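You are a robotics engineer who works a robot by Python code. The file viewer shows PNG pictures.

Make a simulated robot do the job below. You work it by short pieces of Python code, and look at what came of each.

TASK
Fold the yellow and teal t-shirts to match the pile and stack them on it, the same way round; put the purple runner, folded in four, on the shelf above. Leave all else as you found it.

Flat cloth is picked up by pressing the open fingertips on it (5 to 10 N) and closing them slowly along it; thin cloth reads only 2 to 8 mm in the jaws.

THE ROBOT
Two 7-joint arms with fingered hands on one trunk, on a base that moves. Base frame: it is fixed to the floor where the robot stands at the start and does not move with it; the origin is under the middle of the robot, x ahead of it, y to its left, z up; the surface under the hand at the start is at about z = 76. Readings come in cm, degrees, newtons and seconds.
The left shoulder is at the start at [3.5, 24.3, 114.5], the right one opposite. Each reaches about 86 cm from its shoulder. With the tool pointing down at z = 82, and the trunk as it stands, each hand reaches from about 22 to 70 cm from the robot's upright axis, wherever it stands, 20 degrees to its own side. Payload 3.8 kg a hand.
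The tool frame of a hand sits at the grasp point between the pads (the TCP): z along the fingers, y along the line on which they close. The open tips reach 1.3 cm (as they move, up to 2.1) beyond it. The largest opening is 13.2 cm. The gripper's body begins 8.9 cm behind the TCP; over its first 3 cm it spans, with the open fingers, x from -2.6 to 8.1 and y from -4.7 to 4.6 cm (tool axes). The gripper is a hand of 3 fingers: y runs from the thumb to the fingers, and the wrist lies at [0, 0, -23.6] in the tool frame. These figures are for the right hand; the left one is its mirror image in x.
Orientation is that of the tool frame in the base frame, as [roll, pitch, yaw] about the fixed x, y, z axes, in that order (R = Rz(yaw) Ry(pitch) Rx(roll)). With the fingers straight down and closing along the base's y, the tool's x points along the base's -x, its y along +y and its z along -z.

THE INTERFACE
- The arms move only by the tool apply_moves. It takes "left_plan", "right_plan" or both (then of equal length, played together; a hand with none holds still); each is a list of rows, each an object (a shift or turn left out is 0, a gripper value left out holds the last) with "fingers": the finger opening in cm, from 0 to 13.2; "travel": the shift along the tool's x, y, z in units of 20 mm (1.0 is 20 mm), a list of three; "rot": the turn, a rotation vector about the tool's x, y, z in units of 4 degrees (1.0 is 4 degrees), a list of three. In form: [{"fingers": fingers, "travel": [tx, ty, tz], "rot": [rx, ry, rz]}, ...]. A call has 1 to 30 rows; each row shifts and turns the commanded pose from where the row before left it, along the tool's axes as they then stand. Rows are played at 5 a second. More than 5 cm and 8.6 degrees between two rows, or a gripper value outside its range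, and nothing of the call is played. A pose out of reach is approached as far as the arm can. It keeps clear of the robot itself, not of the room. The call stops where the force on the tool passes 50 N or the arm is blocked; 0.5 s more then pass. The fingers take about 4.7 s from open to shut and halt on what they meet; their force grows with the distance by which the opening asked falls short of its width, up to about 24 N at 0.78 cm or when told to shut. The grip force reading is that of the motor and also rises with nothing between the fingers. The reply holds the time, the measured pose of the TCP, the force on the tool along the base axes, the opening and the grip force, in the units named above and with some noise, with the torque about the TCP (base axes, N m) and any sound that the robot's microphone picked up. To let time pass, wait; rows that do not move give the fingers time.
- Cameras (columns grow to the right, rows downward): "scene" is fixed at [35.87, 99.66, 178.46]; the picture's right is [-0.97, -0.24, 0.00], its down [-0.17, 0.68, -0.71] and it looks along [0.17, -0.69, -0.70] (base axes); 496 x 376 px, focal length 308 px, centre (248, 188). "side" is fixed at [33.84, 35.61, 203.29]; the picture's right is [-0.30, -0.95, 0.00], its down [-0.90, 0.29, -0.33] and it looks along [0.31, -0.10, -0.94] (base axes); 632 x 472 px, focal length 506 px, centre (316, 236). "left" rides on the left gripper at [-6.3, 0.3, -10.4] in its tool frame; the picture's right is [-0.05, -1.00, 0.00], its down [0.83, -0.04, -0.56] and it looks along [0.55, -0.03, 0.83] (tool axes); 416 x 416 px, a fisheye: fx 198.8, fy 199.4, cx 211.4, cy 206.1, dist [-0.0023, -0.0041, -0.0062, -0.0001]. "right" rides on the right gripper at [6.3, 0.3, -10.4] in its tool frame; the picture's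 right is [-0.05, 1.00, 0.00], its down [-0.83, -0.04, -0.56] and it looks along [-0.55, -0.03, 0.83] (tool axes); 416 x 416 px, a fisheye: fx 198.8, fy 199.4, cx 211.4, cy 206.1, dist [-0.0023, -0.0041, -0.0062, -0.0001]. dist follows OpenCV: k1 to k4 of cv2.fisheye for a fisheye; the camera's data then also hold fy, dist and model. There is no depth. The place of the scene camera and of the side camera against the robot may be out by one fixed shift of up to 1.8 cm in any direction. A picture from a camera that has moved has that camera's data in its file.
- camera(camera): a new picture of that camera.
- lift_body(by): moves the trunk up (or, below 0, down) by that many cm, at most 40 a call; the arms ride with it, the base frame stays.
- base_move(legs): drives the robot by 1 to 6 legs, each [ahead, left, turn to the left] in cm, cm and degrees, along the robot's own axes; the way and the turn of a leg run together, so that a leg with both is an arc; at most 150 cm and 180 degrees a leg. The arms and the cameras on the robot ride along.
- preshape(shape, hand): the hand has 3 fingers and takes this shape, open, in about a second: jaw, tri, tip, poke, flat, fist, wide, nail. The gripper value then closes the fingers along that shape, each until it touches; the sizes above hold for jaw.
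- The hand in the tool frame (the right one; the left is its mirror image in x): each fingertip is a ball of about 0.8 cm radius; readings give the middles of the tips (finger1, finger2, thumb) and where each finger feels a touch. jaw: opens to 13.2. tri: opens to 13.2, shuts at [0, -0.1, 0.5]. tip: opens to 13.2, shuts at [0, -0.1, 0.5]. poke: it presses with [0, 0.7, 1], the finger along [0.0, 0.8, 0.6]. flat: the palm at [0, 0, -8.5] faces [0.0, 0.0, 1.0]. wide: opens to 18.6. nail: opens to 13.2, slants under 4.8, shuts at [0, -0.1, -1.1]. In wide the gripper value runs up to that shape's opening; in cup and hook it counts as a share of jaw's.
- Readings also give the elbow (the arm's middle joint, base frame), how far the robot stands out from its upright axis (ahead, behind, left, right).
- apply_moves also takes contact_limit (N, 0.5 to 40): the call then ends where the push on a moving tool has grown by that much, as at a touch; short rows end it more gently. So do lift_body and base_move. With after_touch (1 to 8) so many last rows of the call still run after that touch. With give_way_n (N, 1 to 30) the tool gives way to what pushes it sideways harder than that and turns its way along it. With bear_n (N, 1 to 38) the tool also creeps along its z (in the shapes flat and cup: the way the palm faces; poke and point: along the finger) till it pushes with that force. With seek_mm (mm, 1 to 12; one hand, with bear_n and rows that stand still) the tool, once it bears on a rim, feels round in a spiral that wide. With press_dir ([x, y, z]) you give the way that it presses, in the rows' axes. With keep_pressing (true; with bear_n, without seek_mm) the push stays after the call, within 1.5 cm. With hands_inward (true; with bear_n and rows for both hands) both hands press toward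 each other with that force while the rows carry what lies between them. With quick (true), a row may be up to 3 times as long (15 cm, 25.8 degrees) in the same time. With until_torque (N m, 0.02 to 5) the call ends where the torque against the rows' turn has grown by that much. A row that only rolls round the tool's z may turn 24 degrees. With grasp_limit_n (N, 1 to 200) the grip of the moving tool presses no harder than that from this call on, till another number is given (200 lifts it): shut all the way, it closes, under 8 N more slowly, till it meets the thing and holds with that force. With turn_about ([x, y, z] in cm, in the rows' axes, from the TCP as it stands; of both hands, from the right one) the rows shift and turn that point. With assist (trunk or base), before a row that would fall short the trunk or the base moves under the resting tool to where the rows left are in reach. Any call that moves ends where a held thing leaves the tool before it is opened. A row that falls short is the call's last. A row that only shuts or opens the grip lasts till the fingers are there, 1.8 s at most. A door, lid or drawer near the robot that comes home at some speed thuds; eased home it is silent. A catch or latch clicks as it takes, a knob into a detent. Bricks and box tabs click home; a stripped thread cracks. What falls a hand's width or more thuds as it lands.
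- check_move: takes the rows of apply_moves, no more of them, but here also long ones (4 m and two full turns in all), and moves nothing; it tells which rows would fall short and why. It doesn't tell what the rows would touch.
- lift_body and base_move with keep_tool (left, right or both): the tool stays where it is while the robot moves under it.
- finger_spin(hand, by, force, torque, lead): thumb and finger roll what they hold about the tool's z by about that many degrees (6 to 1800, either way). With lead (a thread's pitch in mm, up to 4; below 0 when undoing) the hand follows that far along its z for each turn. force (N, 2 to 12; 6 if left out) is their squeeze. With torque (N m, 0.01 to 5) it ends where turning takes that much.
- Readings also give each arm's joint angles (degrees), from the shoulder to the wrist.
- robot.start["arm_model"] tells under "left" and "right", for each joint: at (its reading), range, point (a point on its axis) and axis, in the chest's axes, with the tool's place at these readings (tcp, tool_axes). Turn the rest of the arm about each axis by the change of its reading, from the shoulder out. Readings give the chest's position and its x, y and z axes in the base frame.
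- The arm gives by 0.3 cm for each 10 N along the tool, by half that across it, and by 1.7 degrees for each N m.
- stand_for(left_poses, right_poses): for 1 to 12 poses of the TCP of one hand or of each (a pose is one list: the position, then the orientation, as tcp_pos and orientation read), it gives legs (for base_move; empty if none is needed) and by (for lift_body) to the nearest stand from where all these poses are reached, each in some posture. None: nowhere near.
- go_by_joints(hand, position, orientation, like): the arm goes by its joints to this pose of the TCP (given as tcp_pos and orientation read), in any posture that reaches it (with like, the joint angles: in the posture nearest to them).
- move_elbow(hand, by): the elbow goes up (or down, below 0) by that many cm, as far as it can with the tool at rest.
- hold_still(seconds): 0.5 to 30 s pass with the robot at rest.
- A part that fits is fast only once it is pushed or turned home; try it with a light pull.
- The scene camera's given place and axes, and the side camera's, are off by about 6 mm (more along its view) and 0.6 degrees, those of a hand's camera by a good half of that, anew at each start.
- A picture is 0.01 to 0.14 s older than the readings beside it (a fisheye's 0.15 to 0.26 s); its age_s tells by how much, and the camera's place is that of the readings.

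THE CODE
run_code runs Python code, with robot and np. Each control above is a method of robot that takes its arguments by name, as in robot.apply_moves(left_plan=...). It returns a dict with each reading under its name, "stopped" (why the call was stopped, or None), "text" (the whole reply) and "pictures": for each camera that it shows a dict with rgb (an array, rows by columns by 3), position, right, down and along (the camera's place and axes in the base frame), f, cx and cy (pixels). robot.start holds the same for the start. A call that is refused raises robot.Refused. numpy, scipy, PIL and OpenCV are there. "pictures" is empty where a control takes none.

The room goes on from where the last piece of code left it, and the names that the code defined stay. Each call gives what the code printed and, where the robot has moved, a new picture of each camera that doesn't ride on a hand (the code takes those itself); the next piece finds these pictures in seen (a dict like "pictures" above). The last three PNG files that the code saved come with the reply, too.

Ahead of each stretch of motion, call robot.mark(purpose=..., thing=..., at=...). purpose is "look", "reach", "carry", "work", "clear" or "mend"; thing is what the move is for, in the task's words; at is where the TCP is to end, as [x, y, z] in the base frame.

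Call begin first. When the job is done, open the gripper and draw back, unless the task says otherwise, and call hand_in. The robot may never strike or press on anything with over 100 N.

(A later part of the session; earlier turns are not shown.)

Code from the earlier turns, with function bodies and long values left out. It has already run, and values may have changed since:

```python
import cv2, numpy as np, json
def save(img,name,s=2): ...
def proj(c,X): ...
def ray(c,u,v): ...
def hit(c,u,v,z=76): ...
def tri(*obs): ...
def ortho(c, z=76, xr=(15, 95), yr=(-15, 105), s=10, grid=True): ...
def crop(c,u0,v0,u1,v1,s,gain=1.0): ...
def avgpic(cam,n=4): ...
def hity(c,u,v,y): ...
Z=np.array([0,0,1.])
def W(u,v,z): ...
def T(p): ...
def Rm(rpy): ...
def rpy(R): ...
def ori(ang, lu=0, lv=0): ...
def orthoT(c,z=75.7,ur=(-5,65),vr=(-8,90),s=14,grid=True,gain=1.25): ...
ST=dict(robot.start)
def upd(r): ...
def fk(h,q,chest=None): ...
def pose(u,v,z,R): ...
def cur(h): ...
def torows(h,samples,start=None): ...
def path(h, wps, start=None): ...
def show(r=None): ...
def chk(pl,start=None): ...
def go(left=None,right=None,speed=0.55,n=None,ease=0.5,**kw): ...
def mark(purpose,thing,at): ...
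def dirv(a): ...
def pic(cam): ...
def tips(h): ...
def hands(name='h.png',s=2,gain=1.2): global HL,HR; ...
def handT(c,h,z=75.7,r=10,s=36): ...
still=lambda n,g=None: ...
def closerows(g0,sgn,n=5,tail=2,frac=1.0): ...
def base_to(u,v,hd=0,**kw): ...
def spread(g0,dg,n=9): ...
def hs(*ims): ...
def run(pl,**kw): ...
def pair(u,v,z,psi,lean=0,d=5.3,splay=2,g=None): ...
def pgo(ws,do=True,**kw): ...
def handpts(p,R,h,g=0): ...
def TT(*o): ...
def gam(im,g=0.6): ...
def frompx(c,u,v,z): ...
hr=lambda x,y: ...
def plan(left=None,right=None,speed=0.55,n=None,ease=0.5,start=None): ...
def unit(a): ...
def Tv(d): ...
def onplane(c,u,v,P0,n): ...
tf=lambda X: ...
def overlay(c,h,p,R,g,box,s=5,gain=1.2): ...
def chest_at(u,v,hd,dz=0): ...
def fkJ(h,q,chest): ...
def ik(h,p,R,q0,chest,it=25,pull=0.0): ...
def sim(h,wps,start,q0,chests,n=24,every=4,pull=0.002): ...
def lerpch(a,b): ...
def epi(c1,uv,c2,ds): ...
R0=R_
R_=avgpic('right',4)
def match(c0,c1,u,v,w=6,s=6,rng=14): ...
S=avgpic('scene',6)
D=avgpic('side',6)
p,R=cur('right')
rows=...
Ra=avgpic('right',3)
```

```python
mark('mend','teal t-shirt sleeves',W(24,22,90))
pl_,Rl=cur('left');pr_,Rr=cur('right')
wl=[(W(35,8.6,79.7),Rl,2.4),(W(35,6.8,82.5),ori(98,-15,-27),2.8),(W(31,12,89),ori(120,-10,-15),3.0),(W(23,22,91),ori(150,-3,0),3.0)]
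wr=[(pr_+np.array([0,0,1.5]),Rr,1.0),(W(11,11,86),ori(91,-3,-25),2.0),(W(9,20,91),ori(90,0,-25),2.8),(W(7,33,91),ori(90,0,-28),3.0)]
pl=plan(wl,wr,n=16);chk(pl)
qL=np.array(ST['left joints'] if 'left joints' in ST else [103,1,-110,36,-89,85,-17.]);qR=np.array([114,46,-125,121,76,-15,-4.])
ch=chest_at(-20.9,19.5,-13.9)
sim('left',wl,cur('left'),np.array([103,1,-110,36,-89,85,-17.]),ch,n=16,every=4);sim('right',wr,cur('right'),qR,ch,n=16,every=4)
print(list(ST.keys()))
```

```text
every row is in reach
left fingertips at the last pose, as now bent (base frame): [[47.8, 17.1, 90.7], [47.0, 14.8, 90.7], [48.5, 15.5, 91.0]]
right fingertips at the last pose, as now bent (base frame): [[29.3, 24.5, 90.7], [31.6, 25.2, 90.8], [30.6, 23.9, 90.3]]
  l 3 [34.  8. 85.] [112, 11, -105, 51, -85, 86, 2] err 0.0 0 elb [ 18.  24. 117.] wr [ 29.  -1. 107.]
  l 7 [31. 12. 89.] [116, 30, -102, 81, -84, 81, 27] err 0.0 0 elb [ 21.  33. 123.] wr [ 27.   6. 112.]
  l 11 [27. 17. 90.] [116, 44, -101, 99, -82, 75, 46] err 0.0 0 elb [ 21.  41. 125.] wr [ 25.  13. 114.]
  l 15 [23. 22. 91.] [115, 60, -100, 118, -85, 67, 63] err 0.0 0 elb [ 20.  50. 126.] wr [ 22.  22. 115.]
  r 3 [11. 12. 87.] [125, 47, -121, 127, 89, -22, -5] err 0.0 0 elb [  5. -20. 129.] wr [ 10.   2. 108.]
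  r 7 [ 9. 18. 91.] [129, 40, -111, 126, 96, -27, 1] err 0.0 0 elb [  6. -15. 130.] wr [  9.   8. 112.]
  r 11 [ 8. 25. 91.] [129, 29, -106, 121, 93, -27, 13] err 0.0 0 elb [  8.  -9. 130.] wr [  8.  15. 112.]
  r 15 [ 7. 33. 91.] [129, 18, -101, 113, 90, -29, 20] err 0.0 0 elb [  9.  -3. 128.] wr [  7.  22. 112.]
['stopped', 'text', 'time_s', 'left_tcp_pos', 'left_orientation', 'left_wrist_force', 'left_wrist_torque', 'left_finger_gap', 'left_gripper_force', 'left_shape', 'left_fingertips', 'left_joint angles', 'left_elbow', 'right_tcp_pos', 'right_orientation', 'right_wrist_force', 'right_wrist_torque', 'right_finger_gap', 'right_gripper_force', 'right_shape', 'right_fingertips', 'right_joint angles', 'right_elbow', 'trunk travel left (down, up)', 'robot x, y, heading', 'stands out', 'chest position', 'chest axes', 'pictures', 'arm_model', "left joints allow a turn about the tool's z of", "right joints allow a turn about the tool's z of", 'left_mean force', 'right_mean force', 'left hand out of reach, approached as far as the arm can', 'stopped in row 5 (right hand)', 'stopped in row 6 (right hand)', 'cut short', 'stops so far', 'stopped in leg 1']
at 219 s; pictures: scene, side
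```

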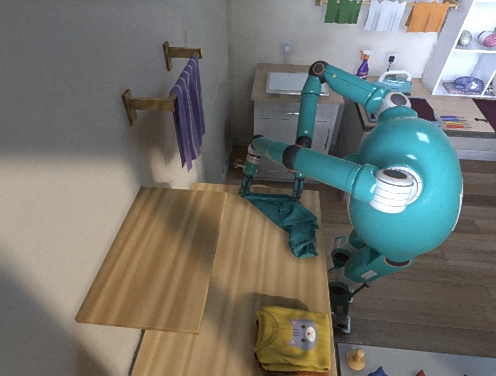

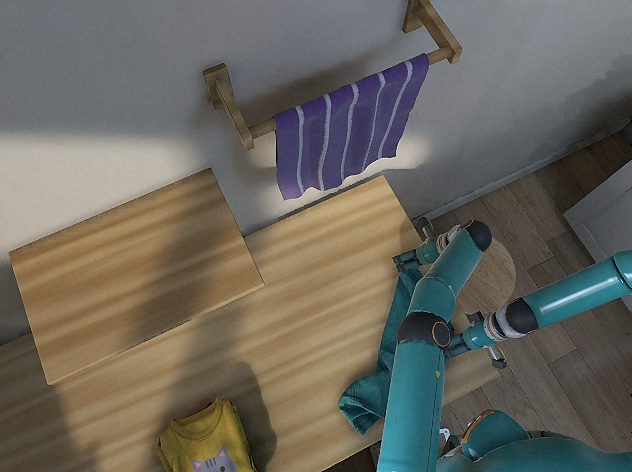

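```python
r=go([(W(35,8.8,79.8),Rl,1.6),(W(35,8.2,80.4),Rl,2.6)],[(pr_+np.array([0,0,.5]),Rr,0.5),(pr_+np.array([0,0,1.5]),Rr,1.0)],n=4,ease=0)
wl=[(W(35,6.6,83),ori(98,-15,-27),2.8),(W(31,12,89),ori(120,-10,-15),3.0),(W(23,22,91),ori(150,-3,0),3.0)]
wr=[(W(11.5,11,86),ori(91,-3,-25),2.0),(W(11,20,91),ori(90,0,-25),2.8),(W(9,33,91),ori(90,0,-28),3.0)]
r=go(wl,wr,n=14);show()
L_=avgpic('left',4);R_=avgpic('right',4);S=avgpic('scene',4);D=avgpic('side',3)
save(hs(gam(crop(L_,60,20,360,320,3,1.0),0.7),gam(crop(R_,60,40,360,340,3,1.0),0.7)),'h.png',1)
save(hs(orthoT(L_,78,(-3,42),(0,52),16,gain=1.5),orthoT(R_,78,(-3,42),(0,52),16,gain=1.5)),'o.png',1)
save(gam(crop(S,235,180,330,275,10,1.0),0.65),'s.png',1)
```

```text
left uvz [23. 22. 91.] ang 150 lean u -3 v -0 gap 2.88 grip 0.0 F [0.1, -0.3, 0.1] elb [ 20.  49. 126.] q [116, 59, -102, 117, -84, 66, 62]
right uvz [ 9.  33.  91.1] ang 90 lean u -0 v -28 gap 2.84 grip 0.0 F [-0.5, 0.3, 0.3] elb [  8.  -2. 129.] q [131, 17, -105, 109, 100, -24, 11]
t 224.2 stopped None base [-20.9  19.5] -13.9 chest [-20.2  19.3 115.5]
at 224 s; pictures: scene, side, h.png, o.png, s.png
```

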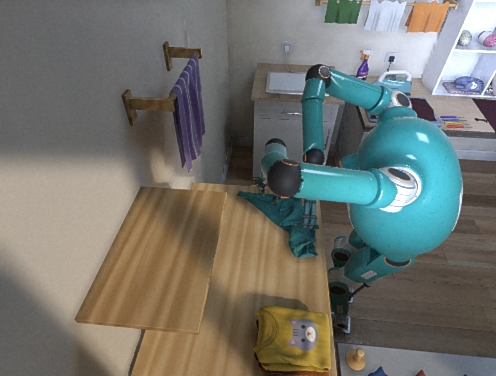

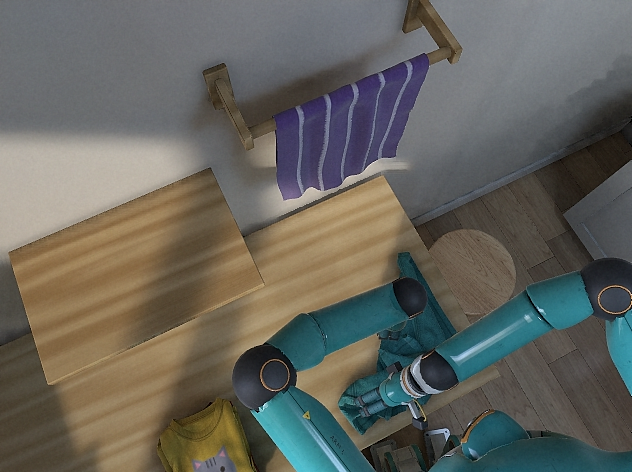

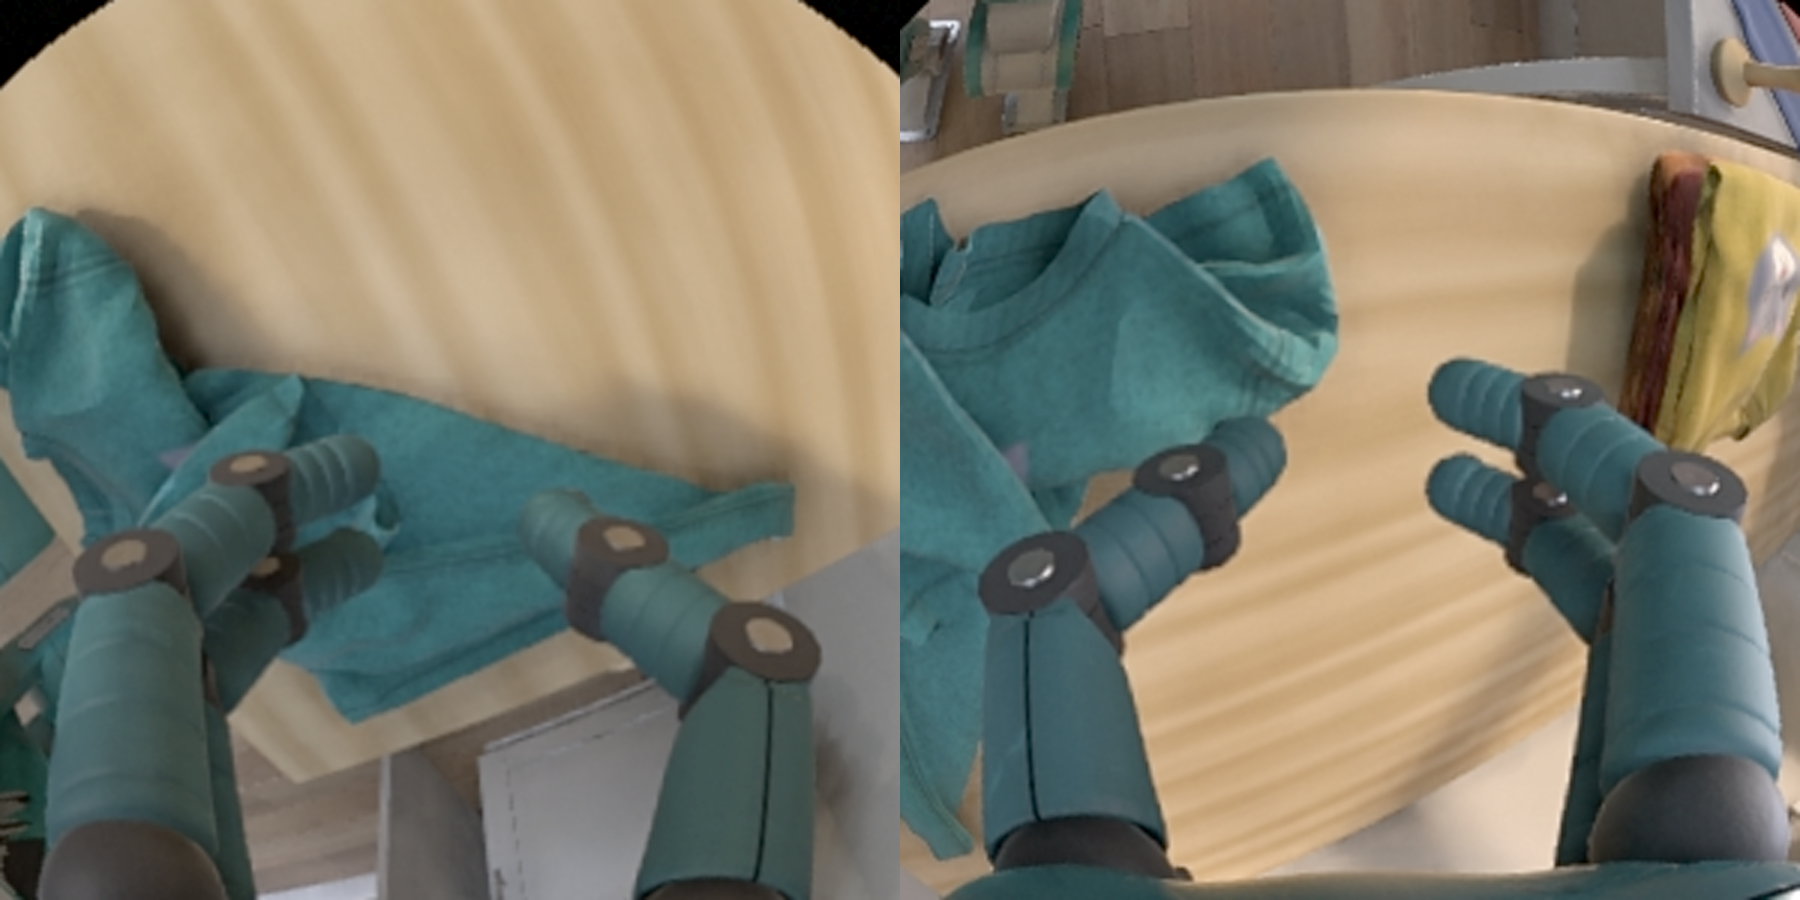

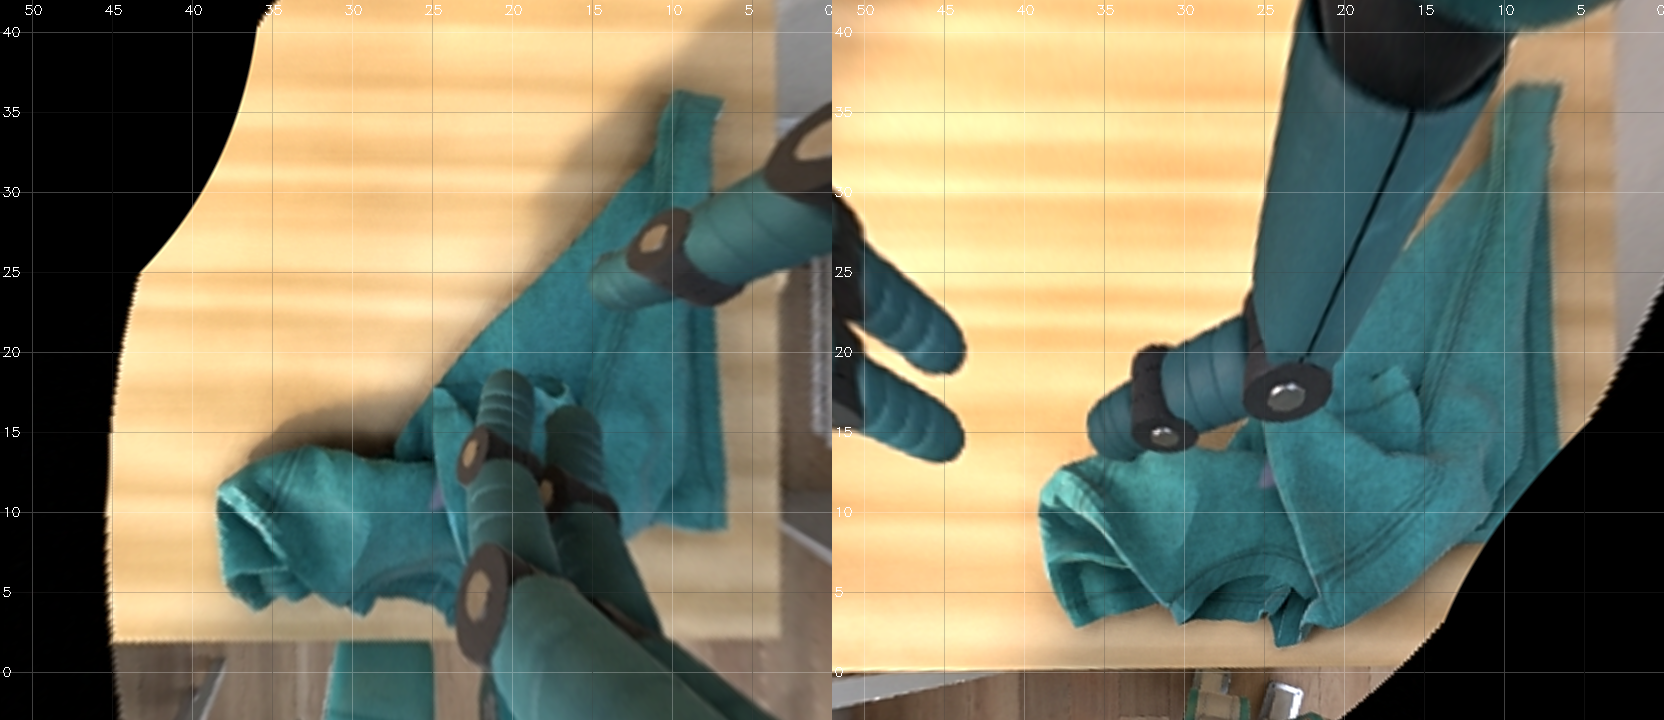

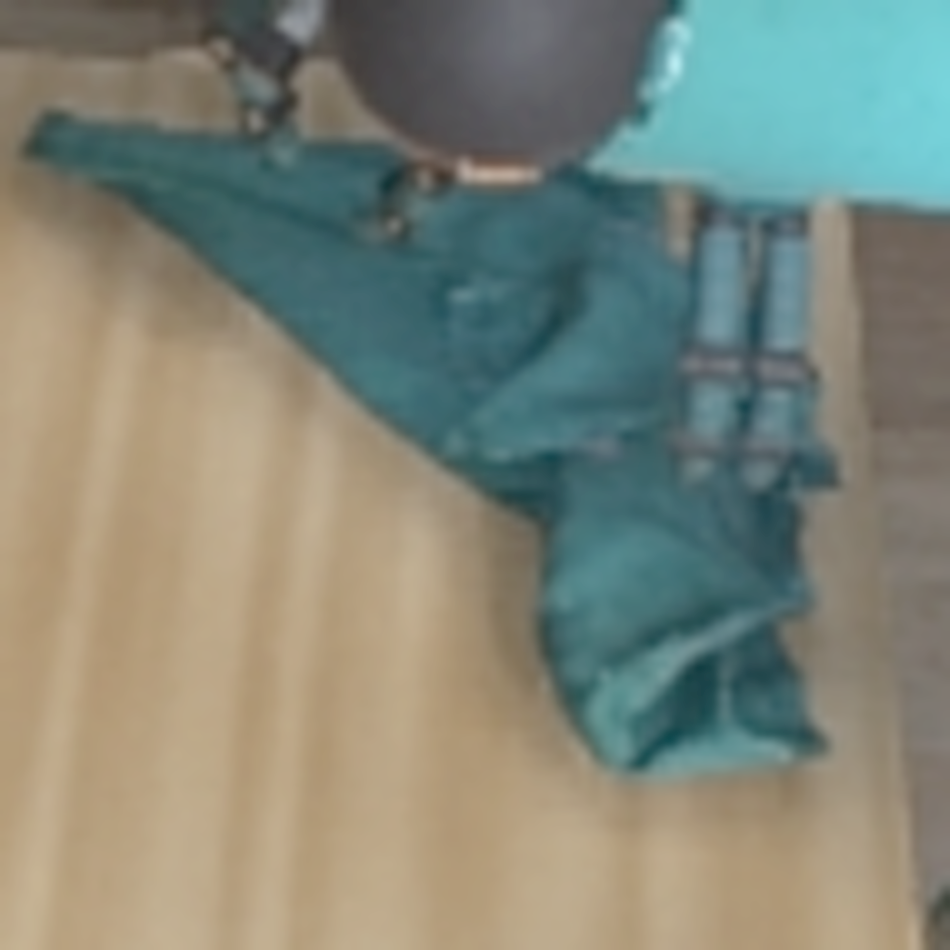

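```python
save(hs(gam(crop(L_,110,120,220,230,8,1.0),0.7),gam(crop(R_,40,120,150,300,880/180,1.0),0.7)),'h.png',1)
save(gam(crop(D,360,300,450,400,9,1.0),0.7),'d.png',1)
print(TT((L_,159.3,146),(S,279.5,224)))
for d in (20,22,23,24,25,26,27):
    x=L_['position']+d*ray(L_,159.3,146);print(d,T(x).round(1),proj(R_,x).round(1),proj(D,x).round(1),proj(S,x).round(1))
```

```text
(array([18.1, 24.8, 78.4]), [0.23, 0.23])
20 [19.3 25.3 82.7] [124.3 260.7] [373.1 345.2] [277.9 217.8]
22 [18.7 25.  80.8] [118.8 247.6] [374.3 348.1] [279.1 220.4]
23 [18.4 24.9 79.8] [116.3 241.5] [374.9 349.5] [279.6 221.7]
24 [18.1 24.8 78.9] [113.9 235.5] [375.5 350.8] [280.2 223. ]
25 [17.8 24.7 78. ] [111.8 229.9] [376.1 352.2] [280.8 224.3]
26 [17.5 24.5 77. ] [109.8 224.4] [376.7 353.6] [281.4 225.5]
27 [17.2 24.4 76.1] [107.9 219.2] [377.3 354.9] [281.9 226.8]
at 224 s; pictures: h.png, d.png
```

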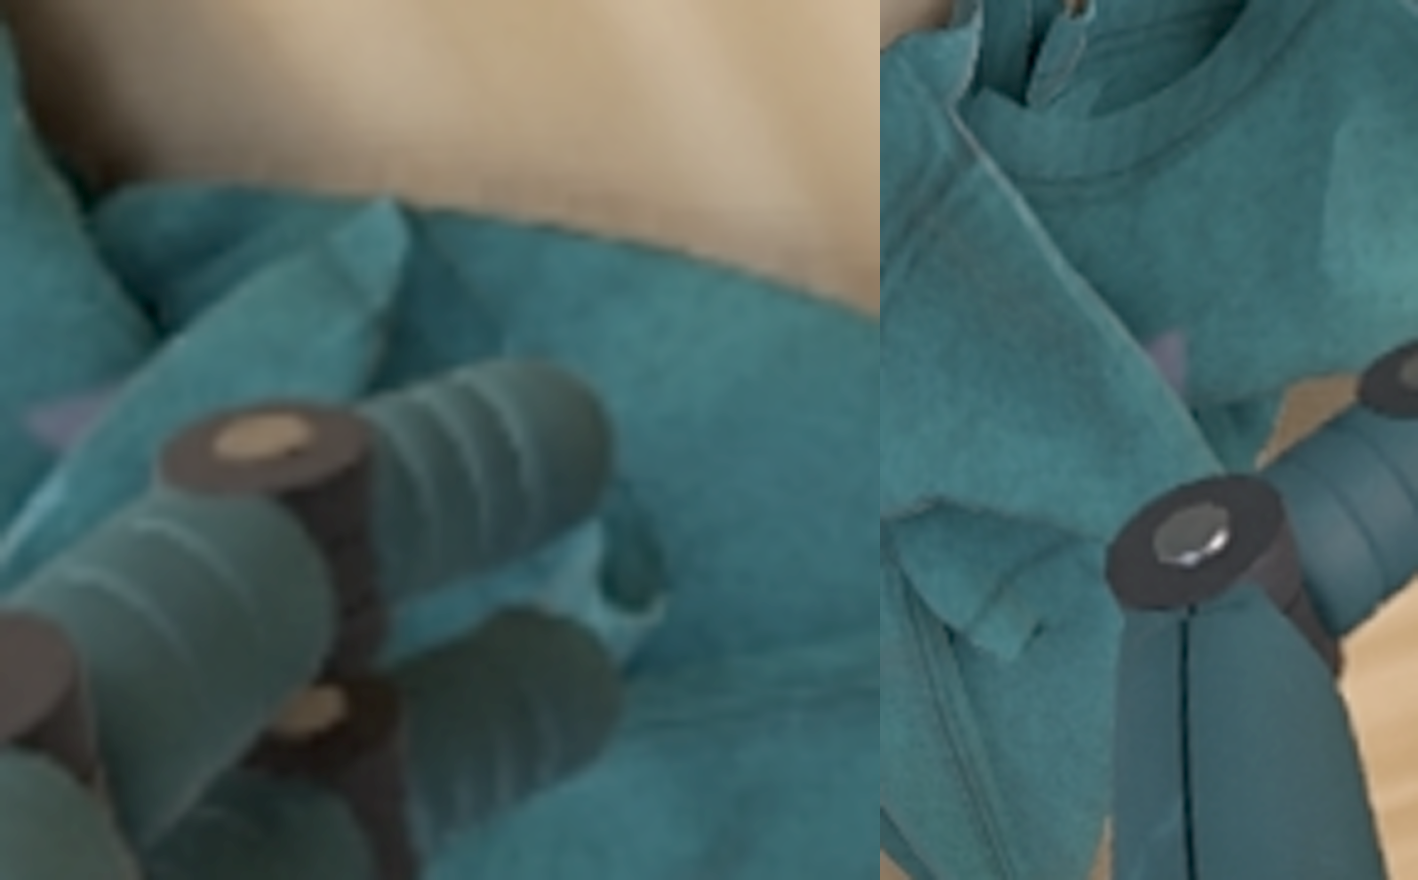

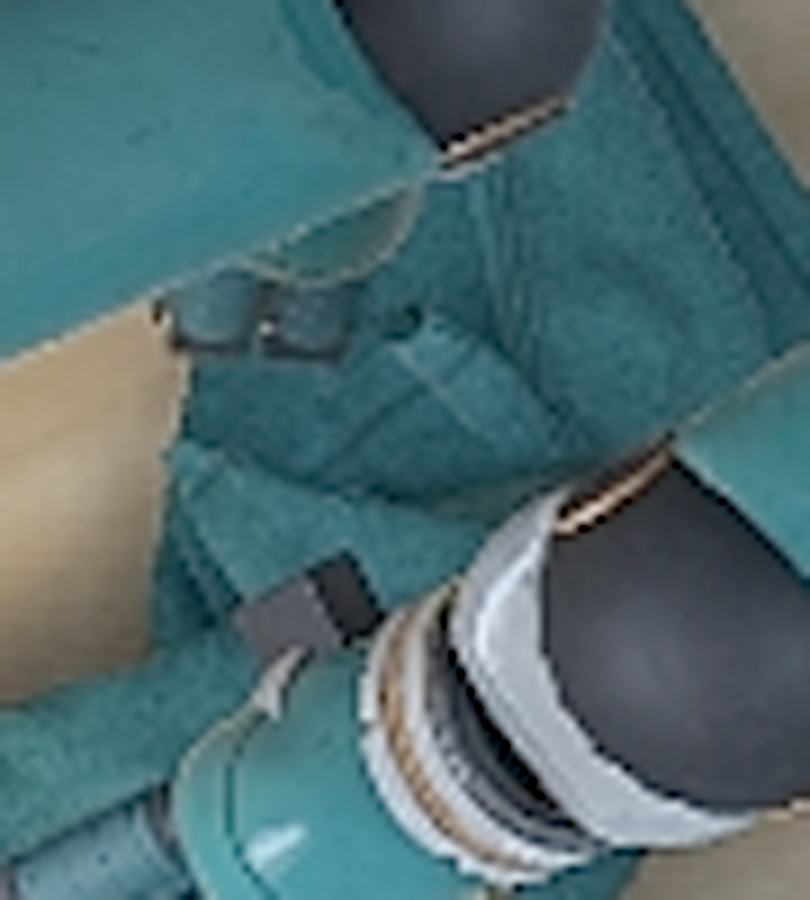

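```python
mark('reach','teal t-shirt sleeve',W(16.2,23.6,83))
wl=[(W(19,23.2,88),ori(120,6,0),3.4),(W(16.4,23.6,83.5),ori(100,8,0),3.6)]
wr=[(W(7,39,92),ori(90,3,-27),3.0),(W(5,44,92),ori(90,6,-25),3.0)]
pl=plan(wl,wr,n=10);chk(pl)
r=run(pl);show()
L0=L_;L_=avgpic('left',4);R_=avgpic('right',4)
save(hs(gam(crop(L_,110,100,310,300,4,1.0),0.7),gam(crop(R_,20,100,220,300,4,1.0),0.7)),'h.png',1)
save(handT(L_,'left',78.7,8,50),'o.png',1)
```

```text
every row is in reach
left fingertips at the last pose, as now bent (base frame): [[41.5, 18.9, 82.8], [39.3, 18.1, 83.3], [41.9, 14.0, 83.1]]
right fingertips at the last pose, as now bent (base frame): [[25.4, 37.0, 92.6], [27.8, 37.3, 92.5], [27.1, 32.9, 90.6]]
left uvz [16.4 23.5 83.5] ang 100 lean u 8 v -0 gap 3.38 grip 0.1 F [0.0, -0.5, 0.4] elb [ 20.  50. 121.] q [104, 57, -102, 120, -86, 62, 14]
right uvz [ 5.  43.9 92. ] ang 88 lean u 7 v -25 gap 2.84 grip 0.2 F [-0.8, 0.3, 0.6] elb [  8.   7. 125.] q [129, -1, -93, 89, 113, -39, 4]
t 226.7 stopped None base [-21.   19.5] -13.9 chest [-20.4  19.3 115.7]
at 227 s; pictures: scene, side, h.png, o.png
```

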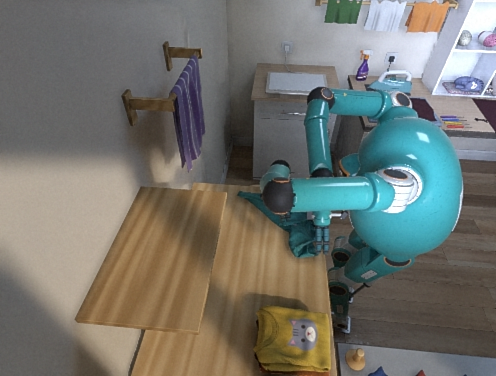

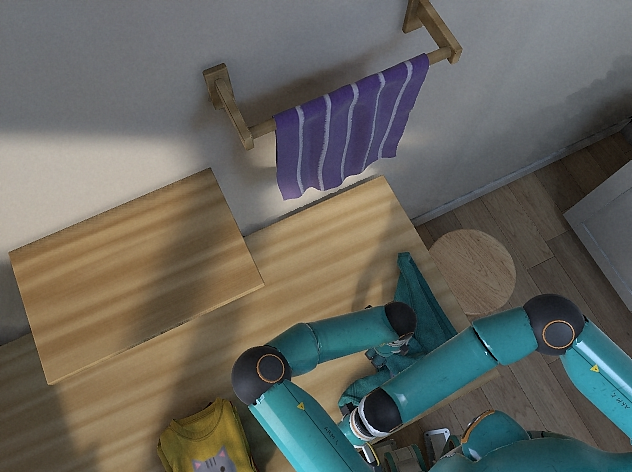

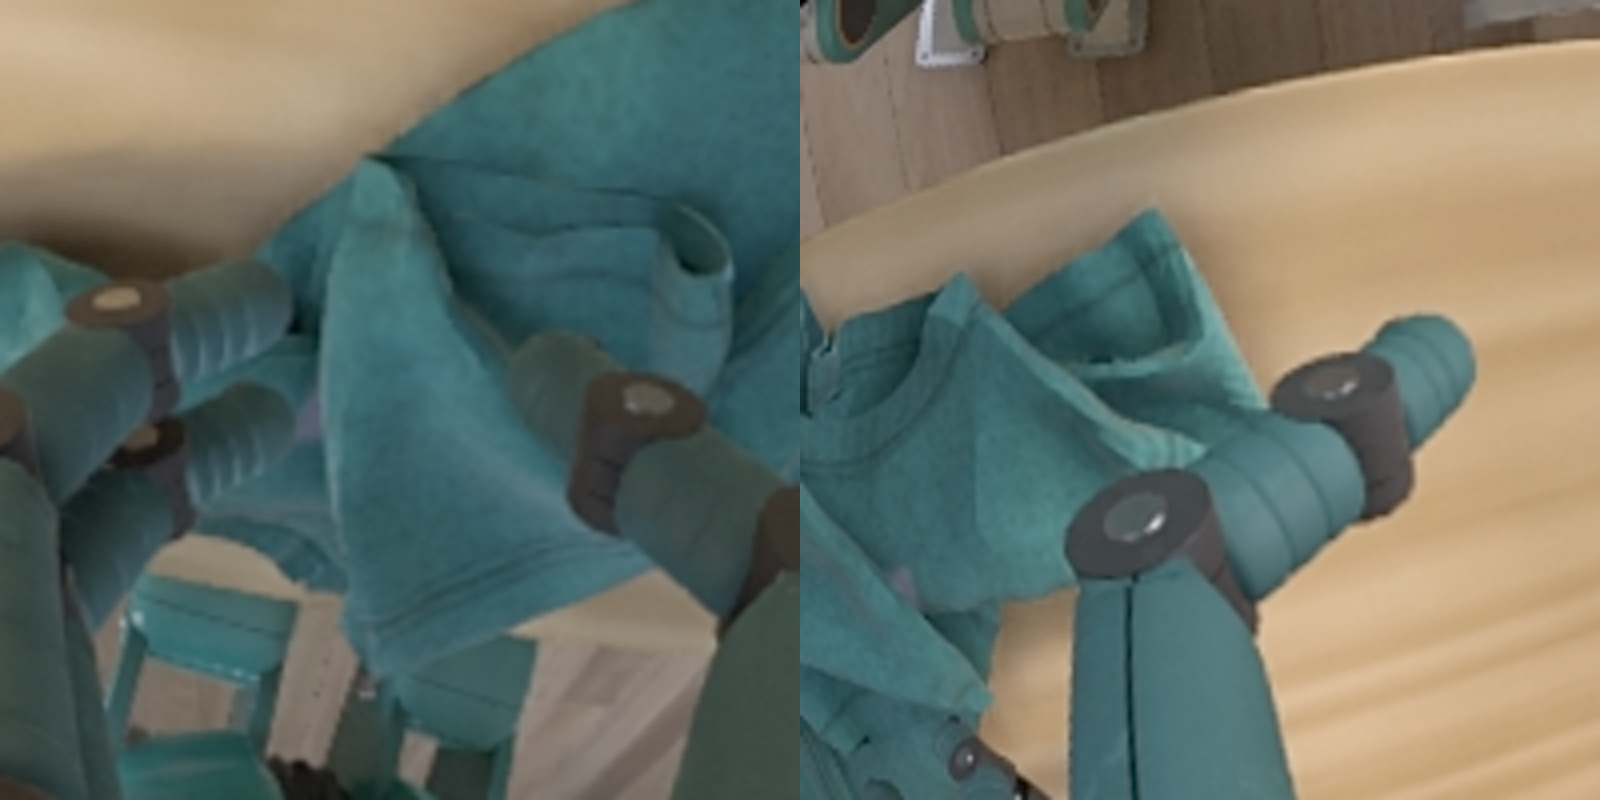

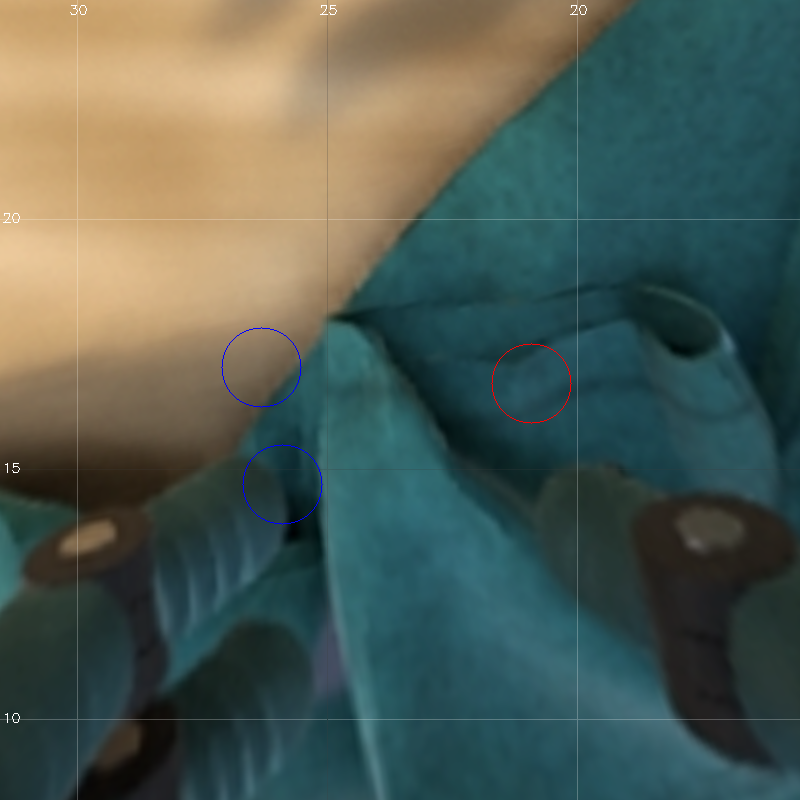

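```python
print(TT((L_,201,139),(L0,158.7,144.8)),TT((L_,201,139),(R_,67.5,275)))
print('stitch',TT((L_,198.5,154.5),(L0,151,148.5)))
print('low cuff',TT((L_,283,167),(L0,189,198)))
# ridge line heights: rays of L_ along ridge vs R_ picture
im=gam(crop(R_,10,210,110,310,9,1.0),0.7).copy()
for uv in [(201,139),(195,155),(191,175),(190,200)]:
    for z in (78,79,80,81,82):
        x=onplane(L_,*uv,W(0,0,z),Z);q=proj(R_,x)
        cv2.circle(im,(int((q[0]-10+.5)*9),int((q[1]-210+.5)*9)),3,(255,0,0) if z==78 else (255,255,0),-1)
    print(uv,T(onplane(L_,*uv,W(0,0,79.5),Z)).round(1))
save(im,'r.png',1)
```

```text
(array([18.1, 24.9, 79. ]), [0.01, 0.01]) (array([17.9, 25.1, 78.2]), [0.15, 0.15])
stitch (array([17.2, 25. , 79.6]), [0.15, 0.15])
low cuff (array([17.9, 17.8, 79.7]), [0.45, 0.45])
(201, 139) [18.3 24.9 79.5]
(195, 155) [16.9 25.1 79.5]
(191, 175) [15.1 25.1 79.5]
(190, 200) [12.5 24.8 79.5]
at 227 s; pictures: r.png
```

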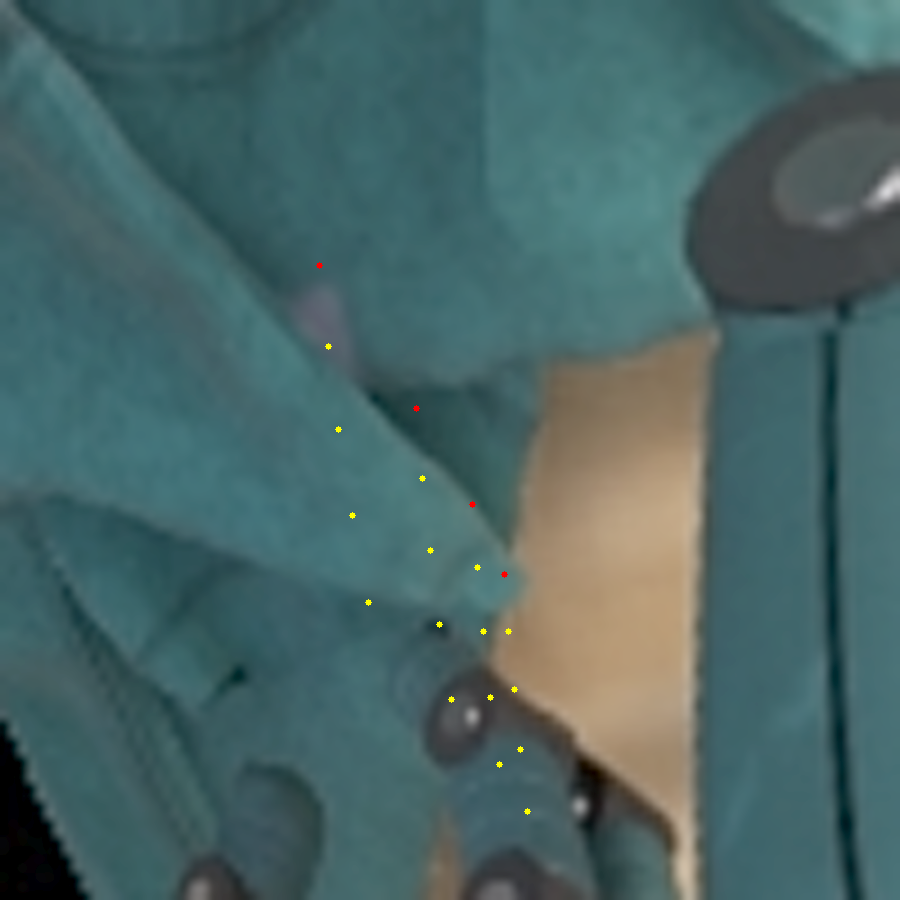

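```python
mark('mend','teal t-shirt sleeve',W(16,23.8,79))
r=go([(W(16.0,23.9,79.0),ori(98,6,0),3.7)],None,n=5,contact_limit=3);show()
r=upd(robot.apply_moves(left_plan=closerows(3.6,+1,n=6,frac=0.35)));show()
L_=avgpic('left',2);a=gam(crop(L_,110,100,310,300,4,1.0),0.7)
if ST['left_finger_gap']>0.15:
    r=go([(W(17.5,24.8,86),ori(98,2,0),0)],None,n=4);show()
L_=avgpic('left',3);R_=avgpic('right',3)
save(hs(a,gam(crop(L_,110,100,310,300,4,1.0),0.7)),'h.png',1)
save(gam(crop(R_,0,120,200,380,4,1.0),0.7),'r.png',1)
```

```text
left uvz [16.1 23.9 79. ] ang 98 lean u 6 v 0 gap 3.56 grip 0.1 F [0.0, -0.5, 0.4] elb [ 21.  49. 118.] q [99, 54, -105, 119, -95, 58, 16]
right uvz [ 5. 44. 92.] ang 88 lean u 7 v -25 gap 2.84 grip 0.1 F [-0.7, 0.2, 0.4] elb [  8.   7. 125.] q [129, -1, -93, 89, 113, -39, 4]
t 228.9 stopped None base [-20.9  19.5] -13.9 chest [-20.3  19.3 115.7]
left uvz [16.  24.5 79. ] ang 98 lean u 6 v 0 gap 0.0 grip 8.3 F [-0.1, -0.5, 0.3] elb [ 21.  50. 118.] q [101, 55, -107, 120, -95, 58, 16]
right uvz [ 5. 44. 92.] ang 88 lean u 7 v -25 gap 2.84 grip 0.0 F [-0.9, 0.3, 0.3] elb [  8.   7. 125.] q [129, -1, -93, 89, 113, -39, 4]
t 230.9 stopped None base [-21.   19.5] -13.9 chest [-20.2  19.3 115.5]
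at 231 s; pictures: scene, side, h.png, r.png
```

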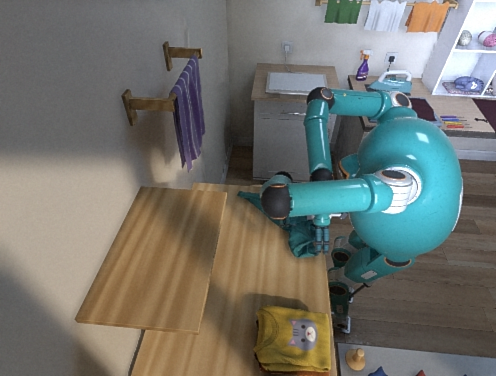

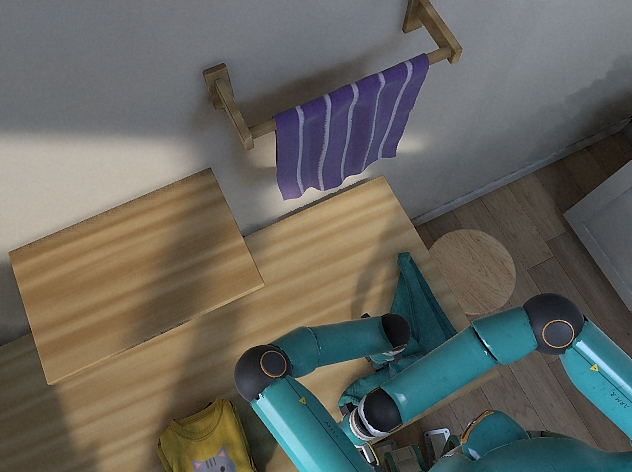

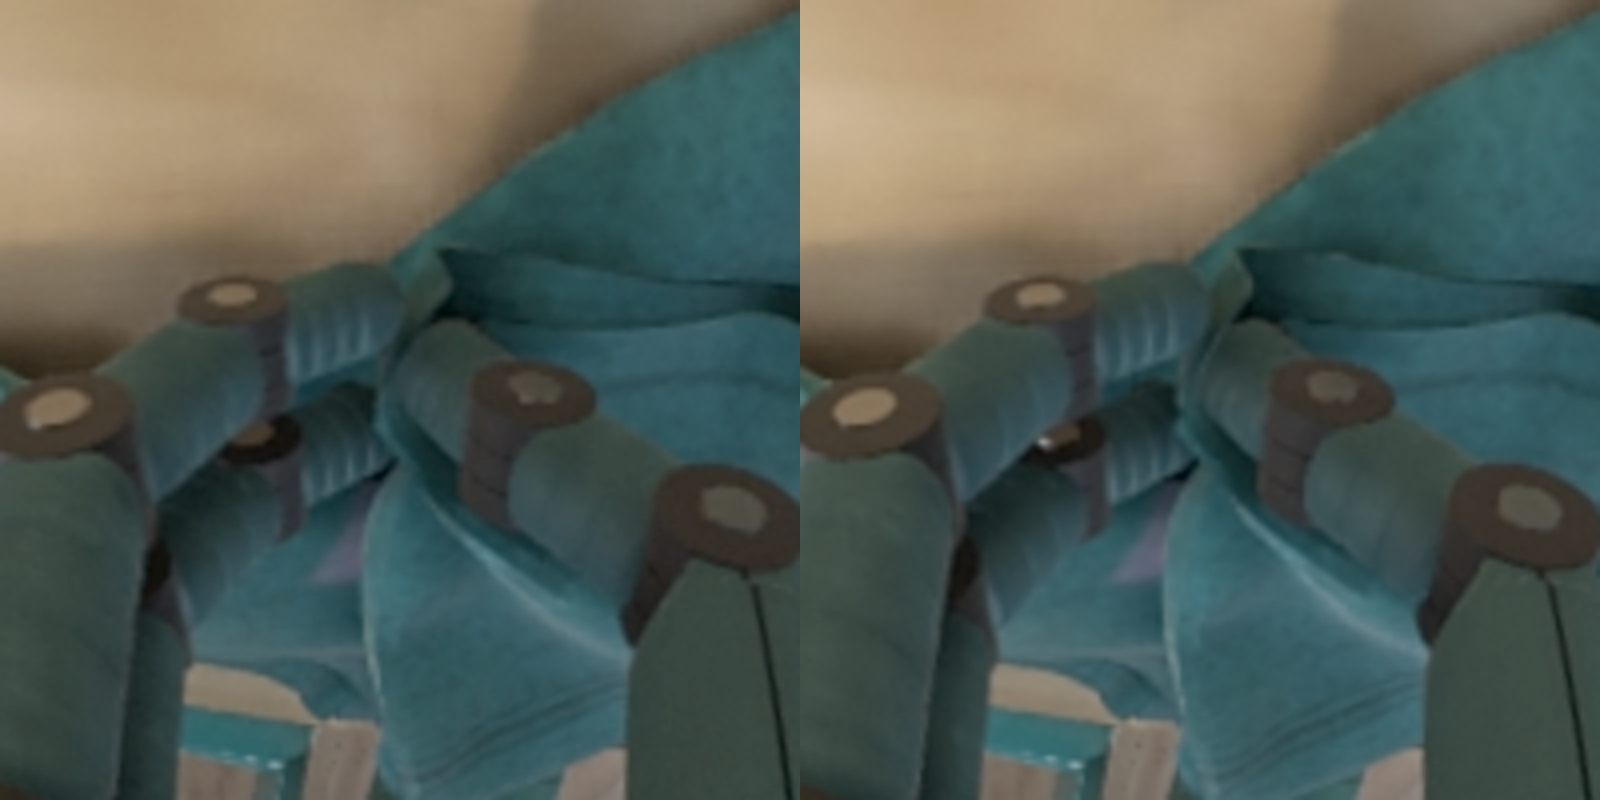

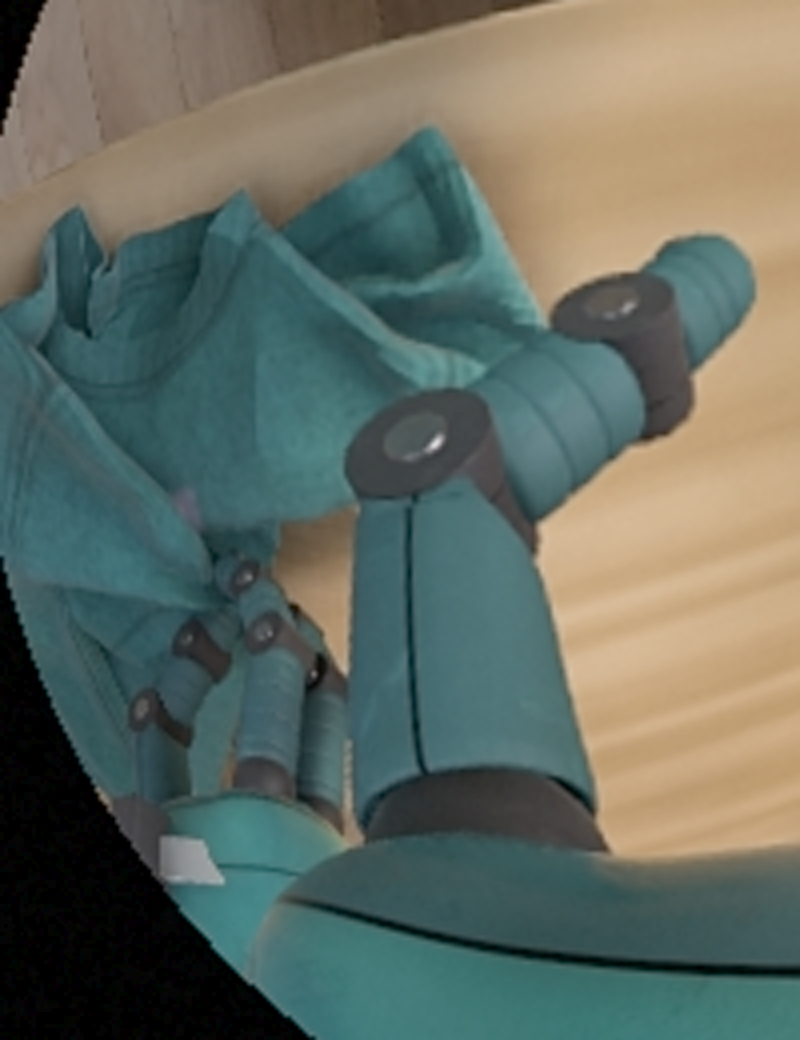

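```python
r=go([(W(17.2,24.8,85),ori(98,3,0),0)],None,n=5);show()
L_=avgpic('left',3);R_=avgpic('right',3)
save(hs(gam(crop(L_,110,100,310,300,4,1.0),0.7),gam(crop(R_,0,160,200,360,4,1.0),0.7)),'h.png',1)
```

```text
left uvz [17.2 24.8 85. ] ang 98 lean u 3 v -0 gap 0.0 grip 24.6 F [0.0, -0.4, 0.0] elb [ 20.  51. 122.] q [107, 60, -103, 125, -91, 63, 16]
right uvz [ 5. 44. 92.] ang 88 lean u 7 v -25 gap 2.84 grip 0.2 F [-0.7, 0.2, 0.4] elb [  8.   7. 125.] q [129, -1, -93, 89, 113, -39, 4]
t 232.8 stopped None base [-21.   19.5] -13.9 chest [-20.2  19.3 115.5]
at 233 s; pictures: scene, side, h.png
```

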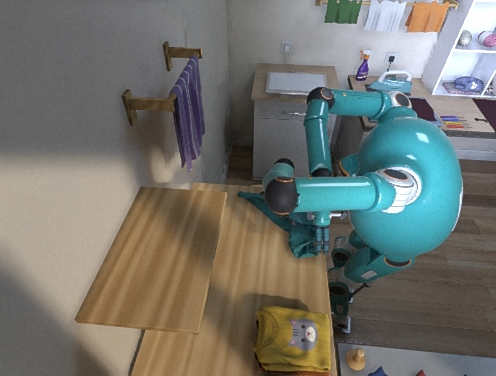

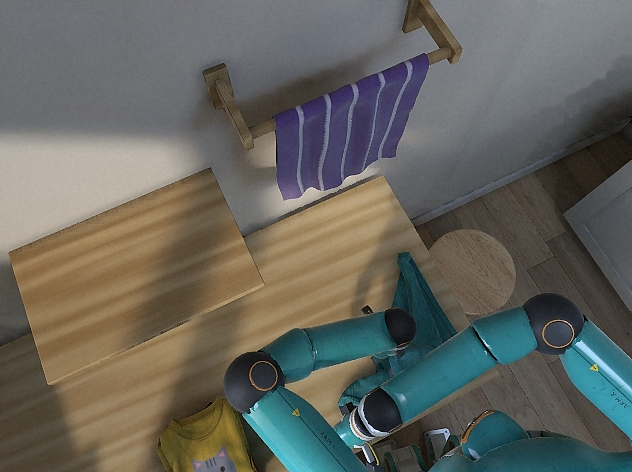

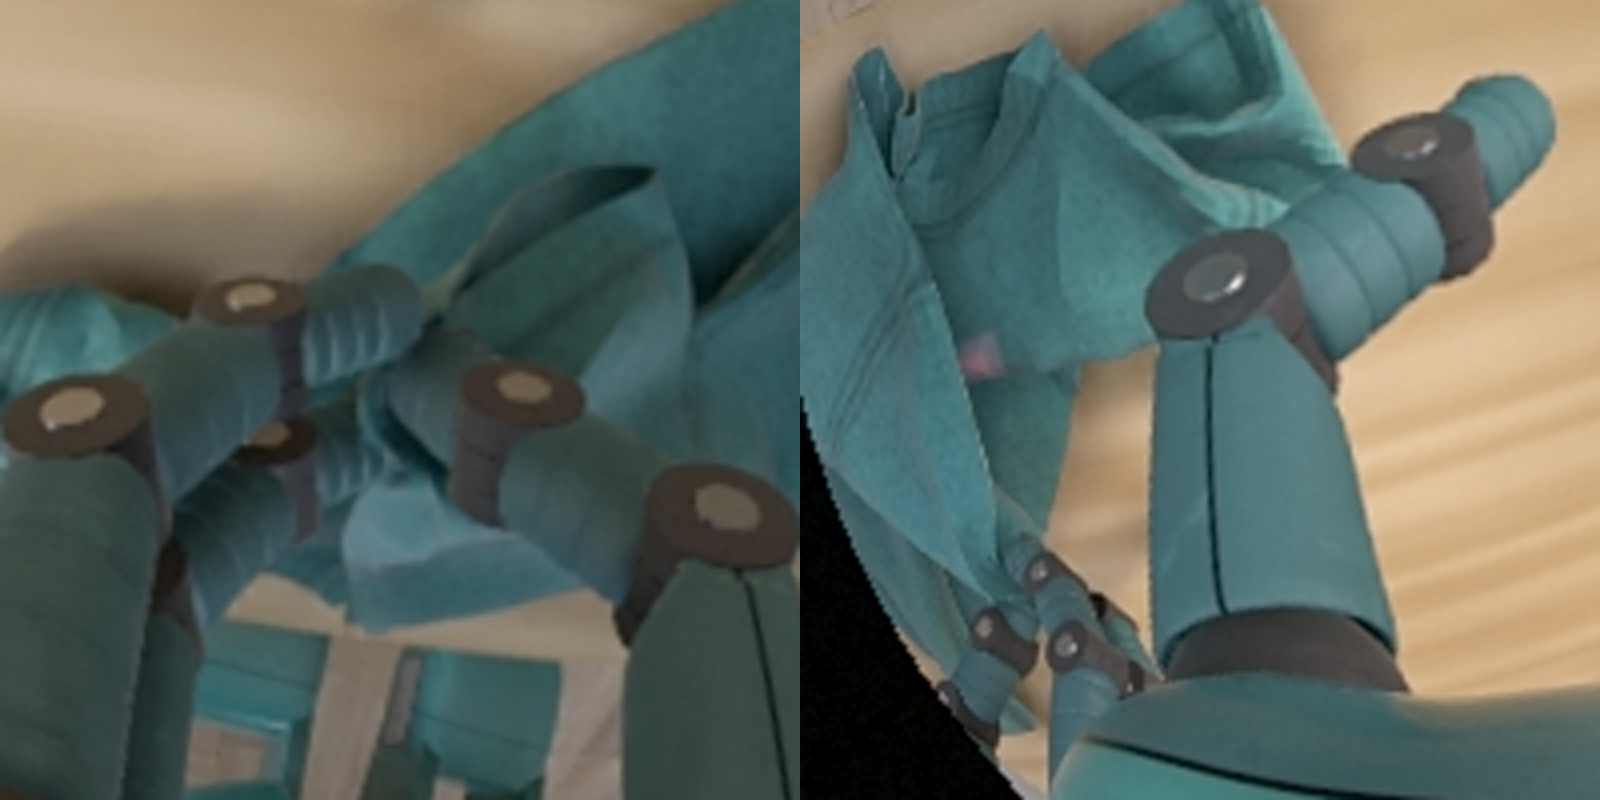

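```python
mark('mend','teal t-shirt',W(40,40.5,85))
wl=[(W(22.5,27,96),ori(98,-6,-3),0),(W(30.5,33,98.5),ori(96,-22,-6),0),(W(37,38.5,91),ori(94,-30,-8),0),(W(40,40.5,85),ori(92,-30,-8),0)]
pl=plan(wl,None,n=18);chk(pl)
sim('left',wl,cur('left'),np.array(ST['left_joint angles'],float),ch,n=18,every=3)
r=run(pl);show()
L_=avgpic('left',3);R_=avgpic('right',3);S=avgpic('scene',3);D=avgpic('side',3)
save(hs(orthoT(S,77,(-3,50),(0,58),14,gain=1.4),orthoT(D,77,(-3,50),(0,58),14,gain=1.4)),'o.png',1)
save(hs(gam(crop(L_,0,0,416,416,2,1.0),0.7),gam(crop(R_,0,0,416,416,2,1.0),0.7)),'h.png',1)
```

```text
every row is in reach
left fingertips at the last pose, as now bent (base frame): [[63.4, 37.2, 85.3], [61.4, 36.8, 83.9], [62.5, 36.0, 84.6]]
  l 2 [20. 26. 92.] [116, 66, -99, 127, -84, 70, 14] err 0.0 0 elb [ 18.  53. 127.] wr [ 19.  25. 116.]
  l 5 [23. 27. 96.] [121, 70, -98, 126, -84, 75, 10] err 0.0 0 elb [ 17.  55. 128.] wr [ 20.  26. 120.]
  l 8 [29. 32. 98.] [122, 76, -100, 126, -95, 77, 5] err 0.0 0 elb [ 15.  58. 129.] wr [ 21.  29. 121.]
  l 11 [33. 35. 97.] [118, 80, -103, 124, -106, 73, 1] err 0.0 0 elb [ 14.  60. 127.] wr [ 23.  33. 118.]
  l 14 [37. 39. 91.] [110, 80, -108, 120, -121, 66, 3] err 0.0 0 elb [ 15.  60. 125.] wr [ 25.  35. 111.]
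  l 17 [40. 40. 85.] [103, 76, -110, 111, -126, 58, 1] err 0.0 0 elb [ 16.  59. 122.] wr [ 28.  37. 105.]
left uvz [40.1 40.5 85. ] ang 94 lean u -30 v -9 gap 0.0 grip 24.1 F [-0.1, -0.2, -0.2] elb [ 16.  59. 122.] q [102, 74, -111, 110, -126, 57, 1]
right uvz [ 5. 44. 92.] ang 88 lean u 7 v -25 gap 2.84 grip 0.1 F [-0.4, 0.2, 0.6] elb [  8.   7. 125.] q [129, -1, -93, 89, 113, -39, 4]
t 237.1 stopped None base [-20.9  19.5] -13.9 chest [-20.3  19.3 115.6]
at 237 s; pictures: scene, side, o.png, h.png
```

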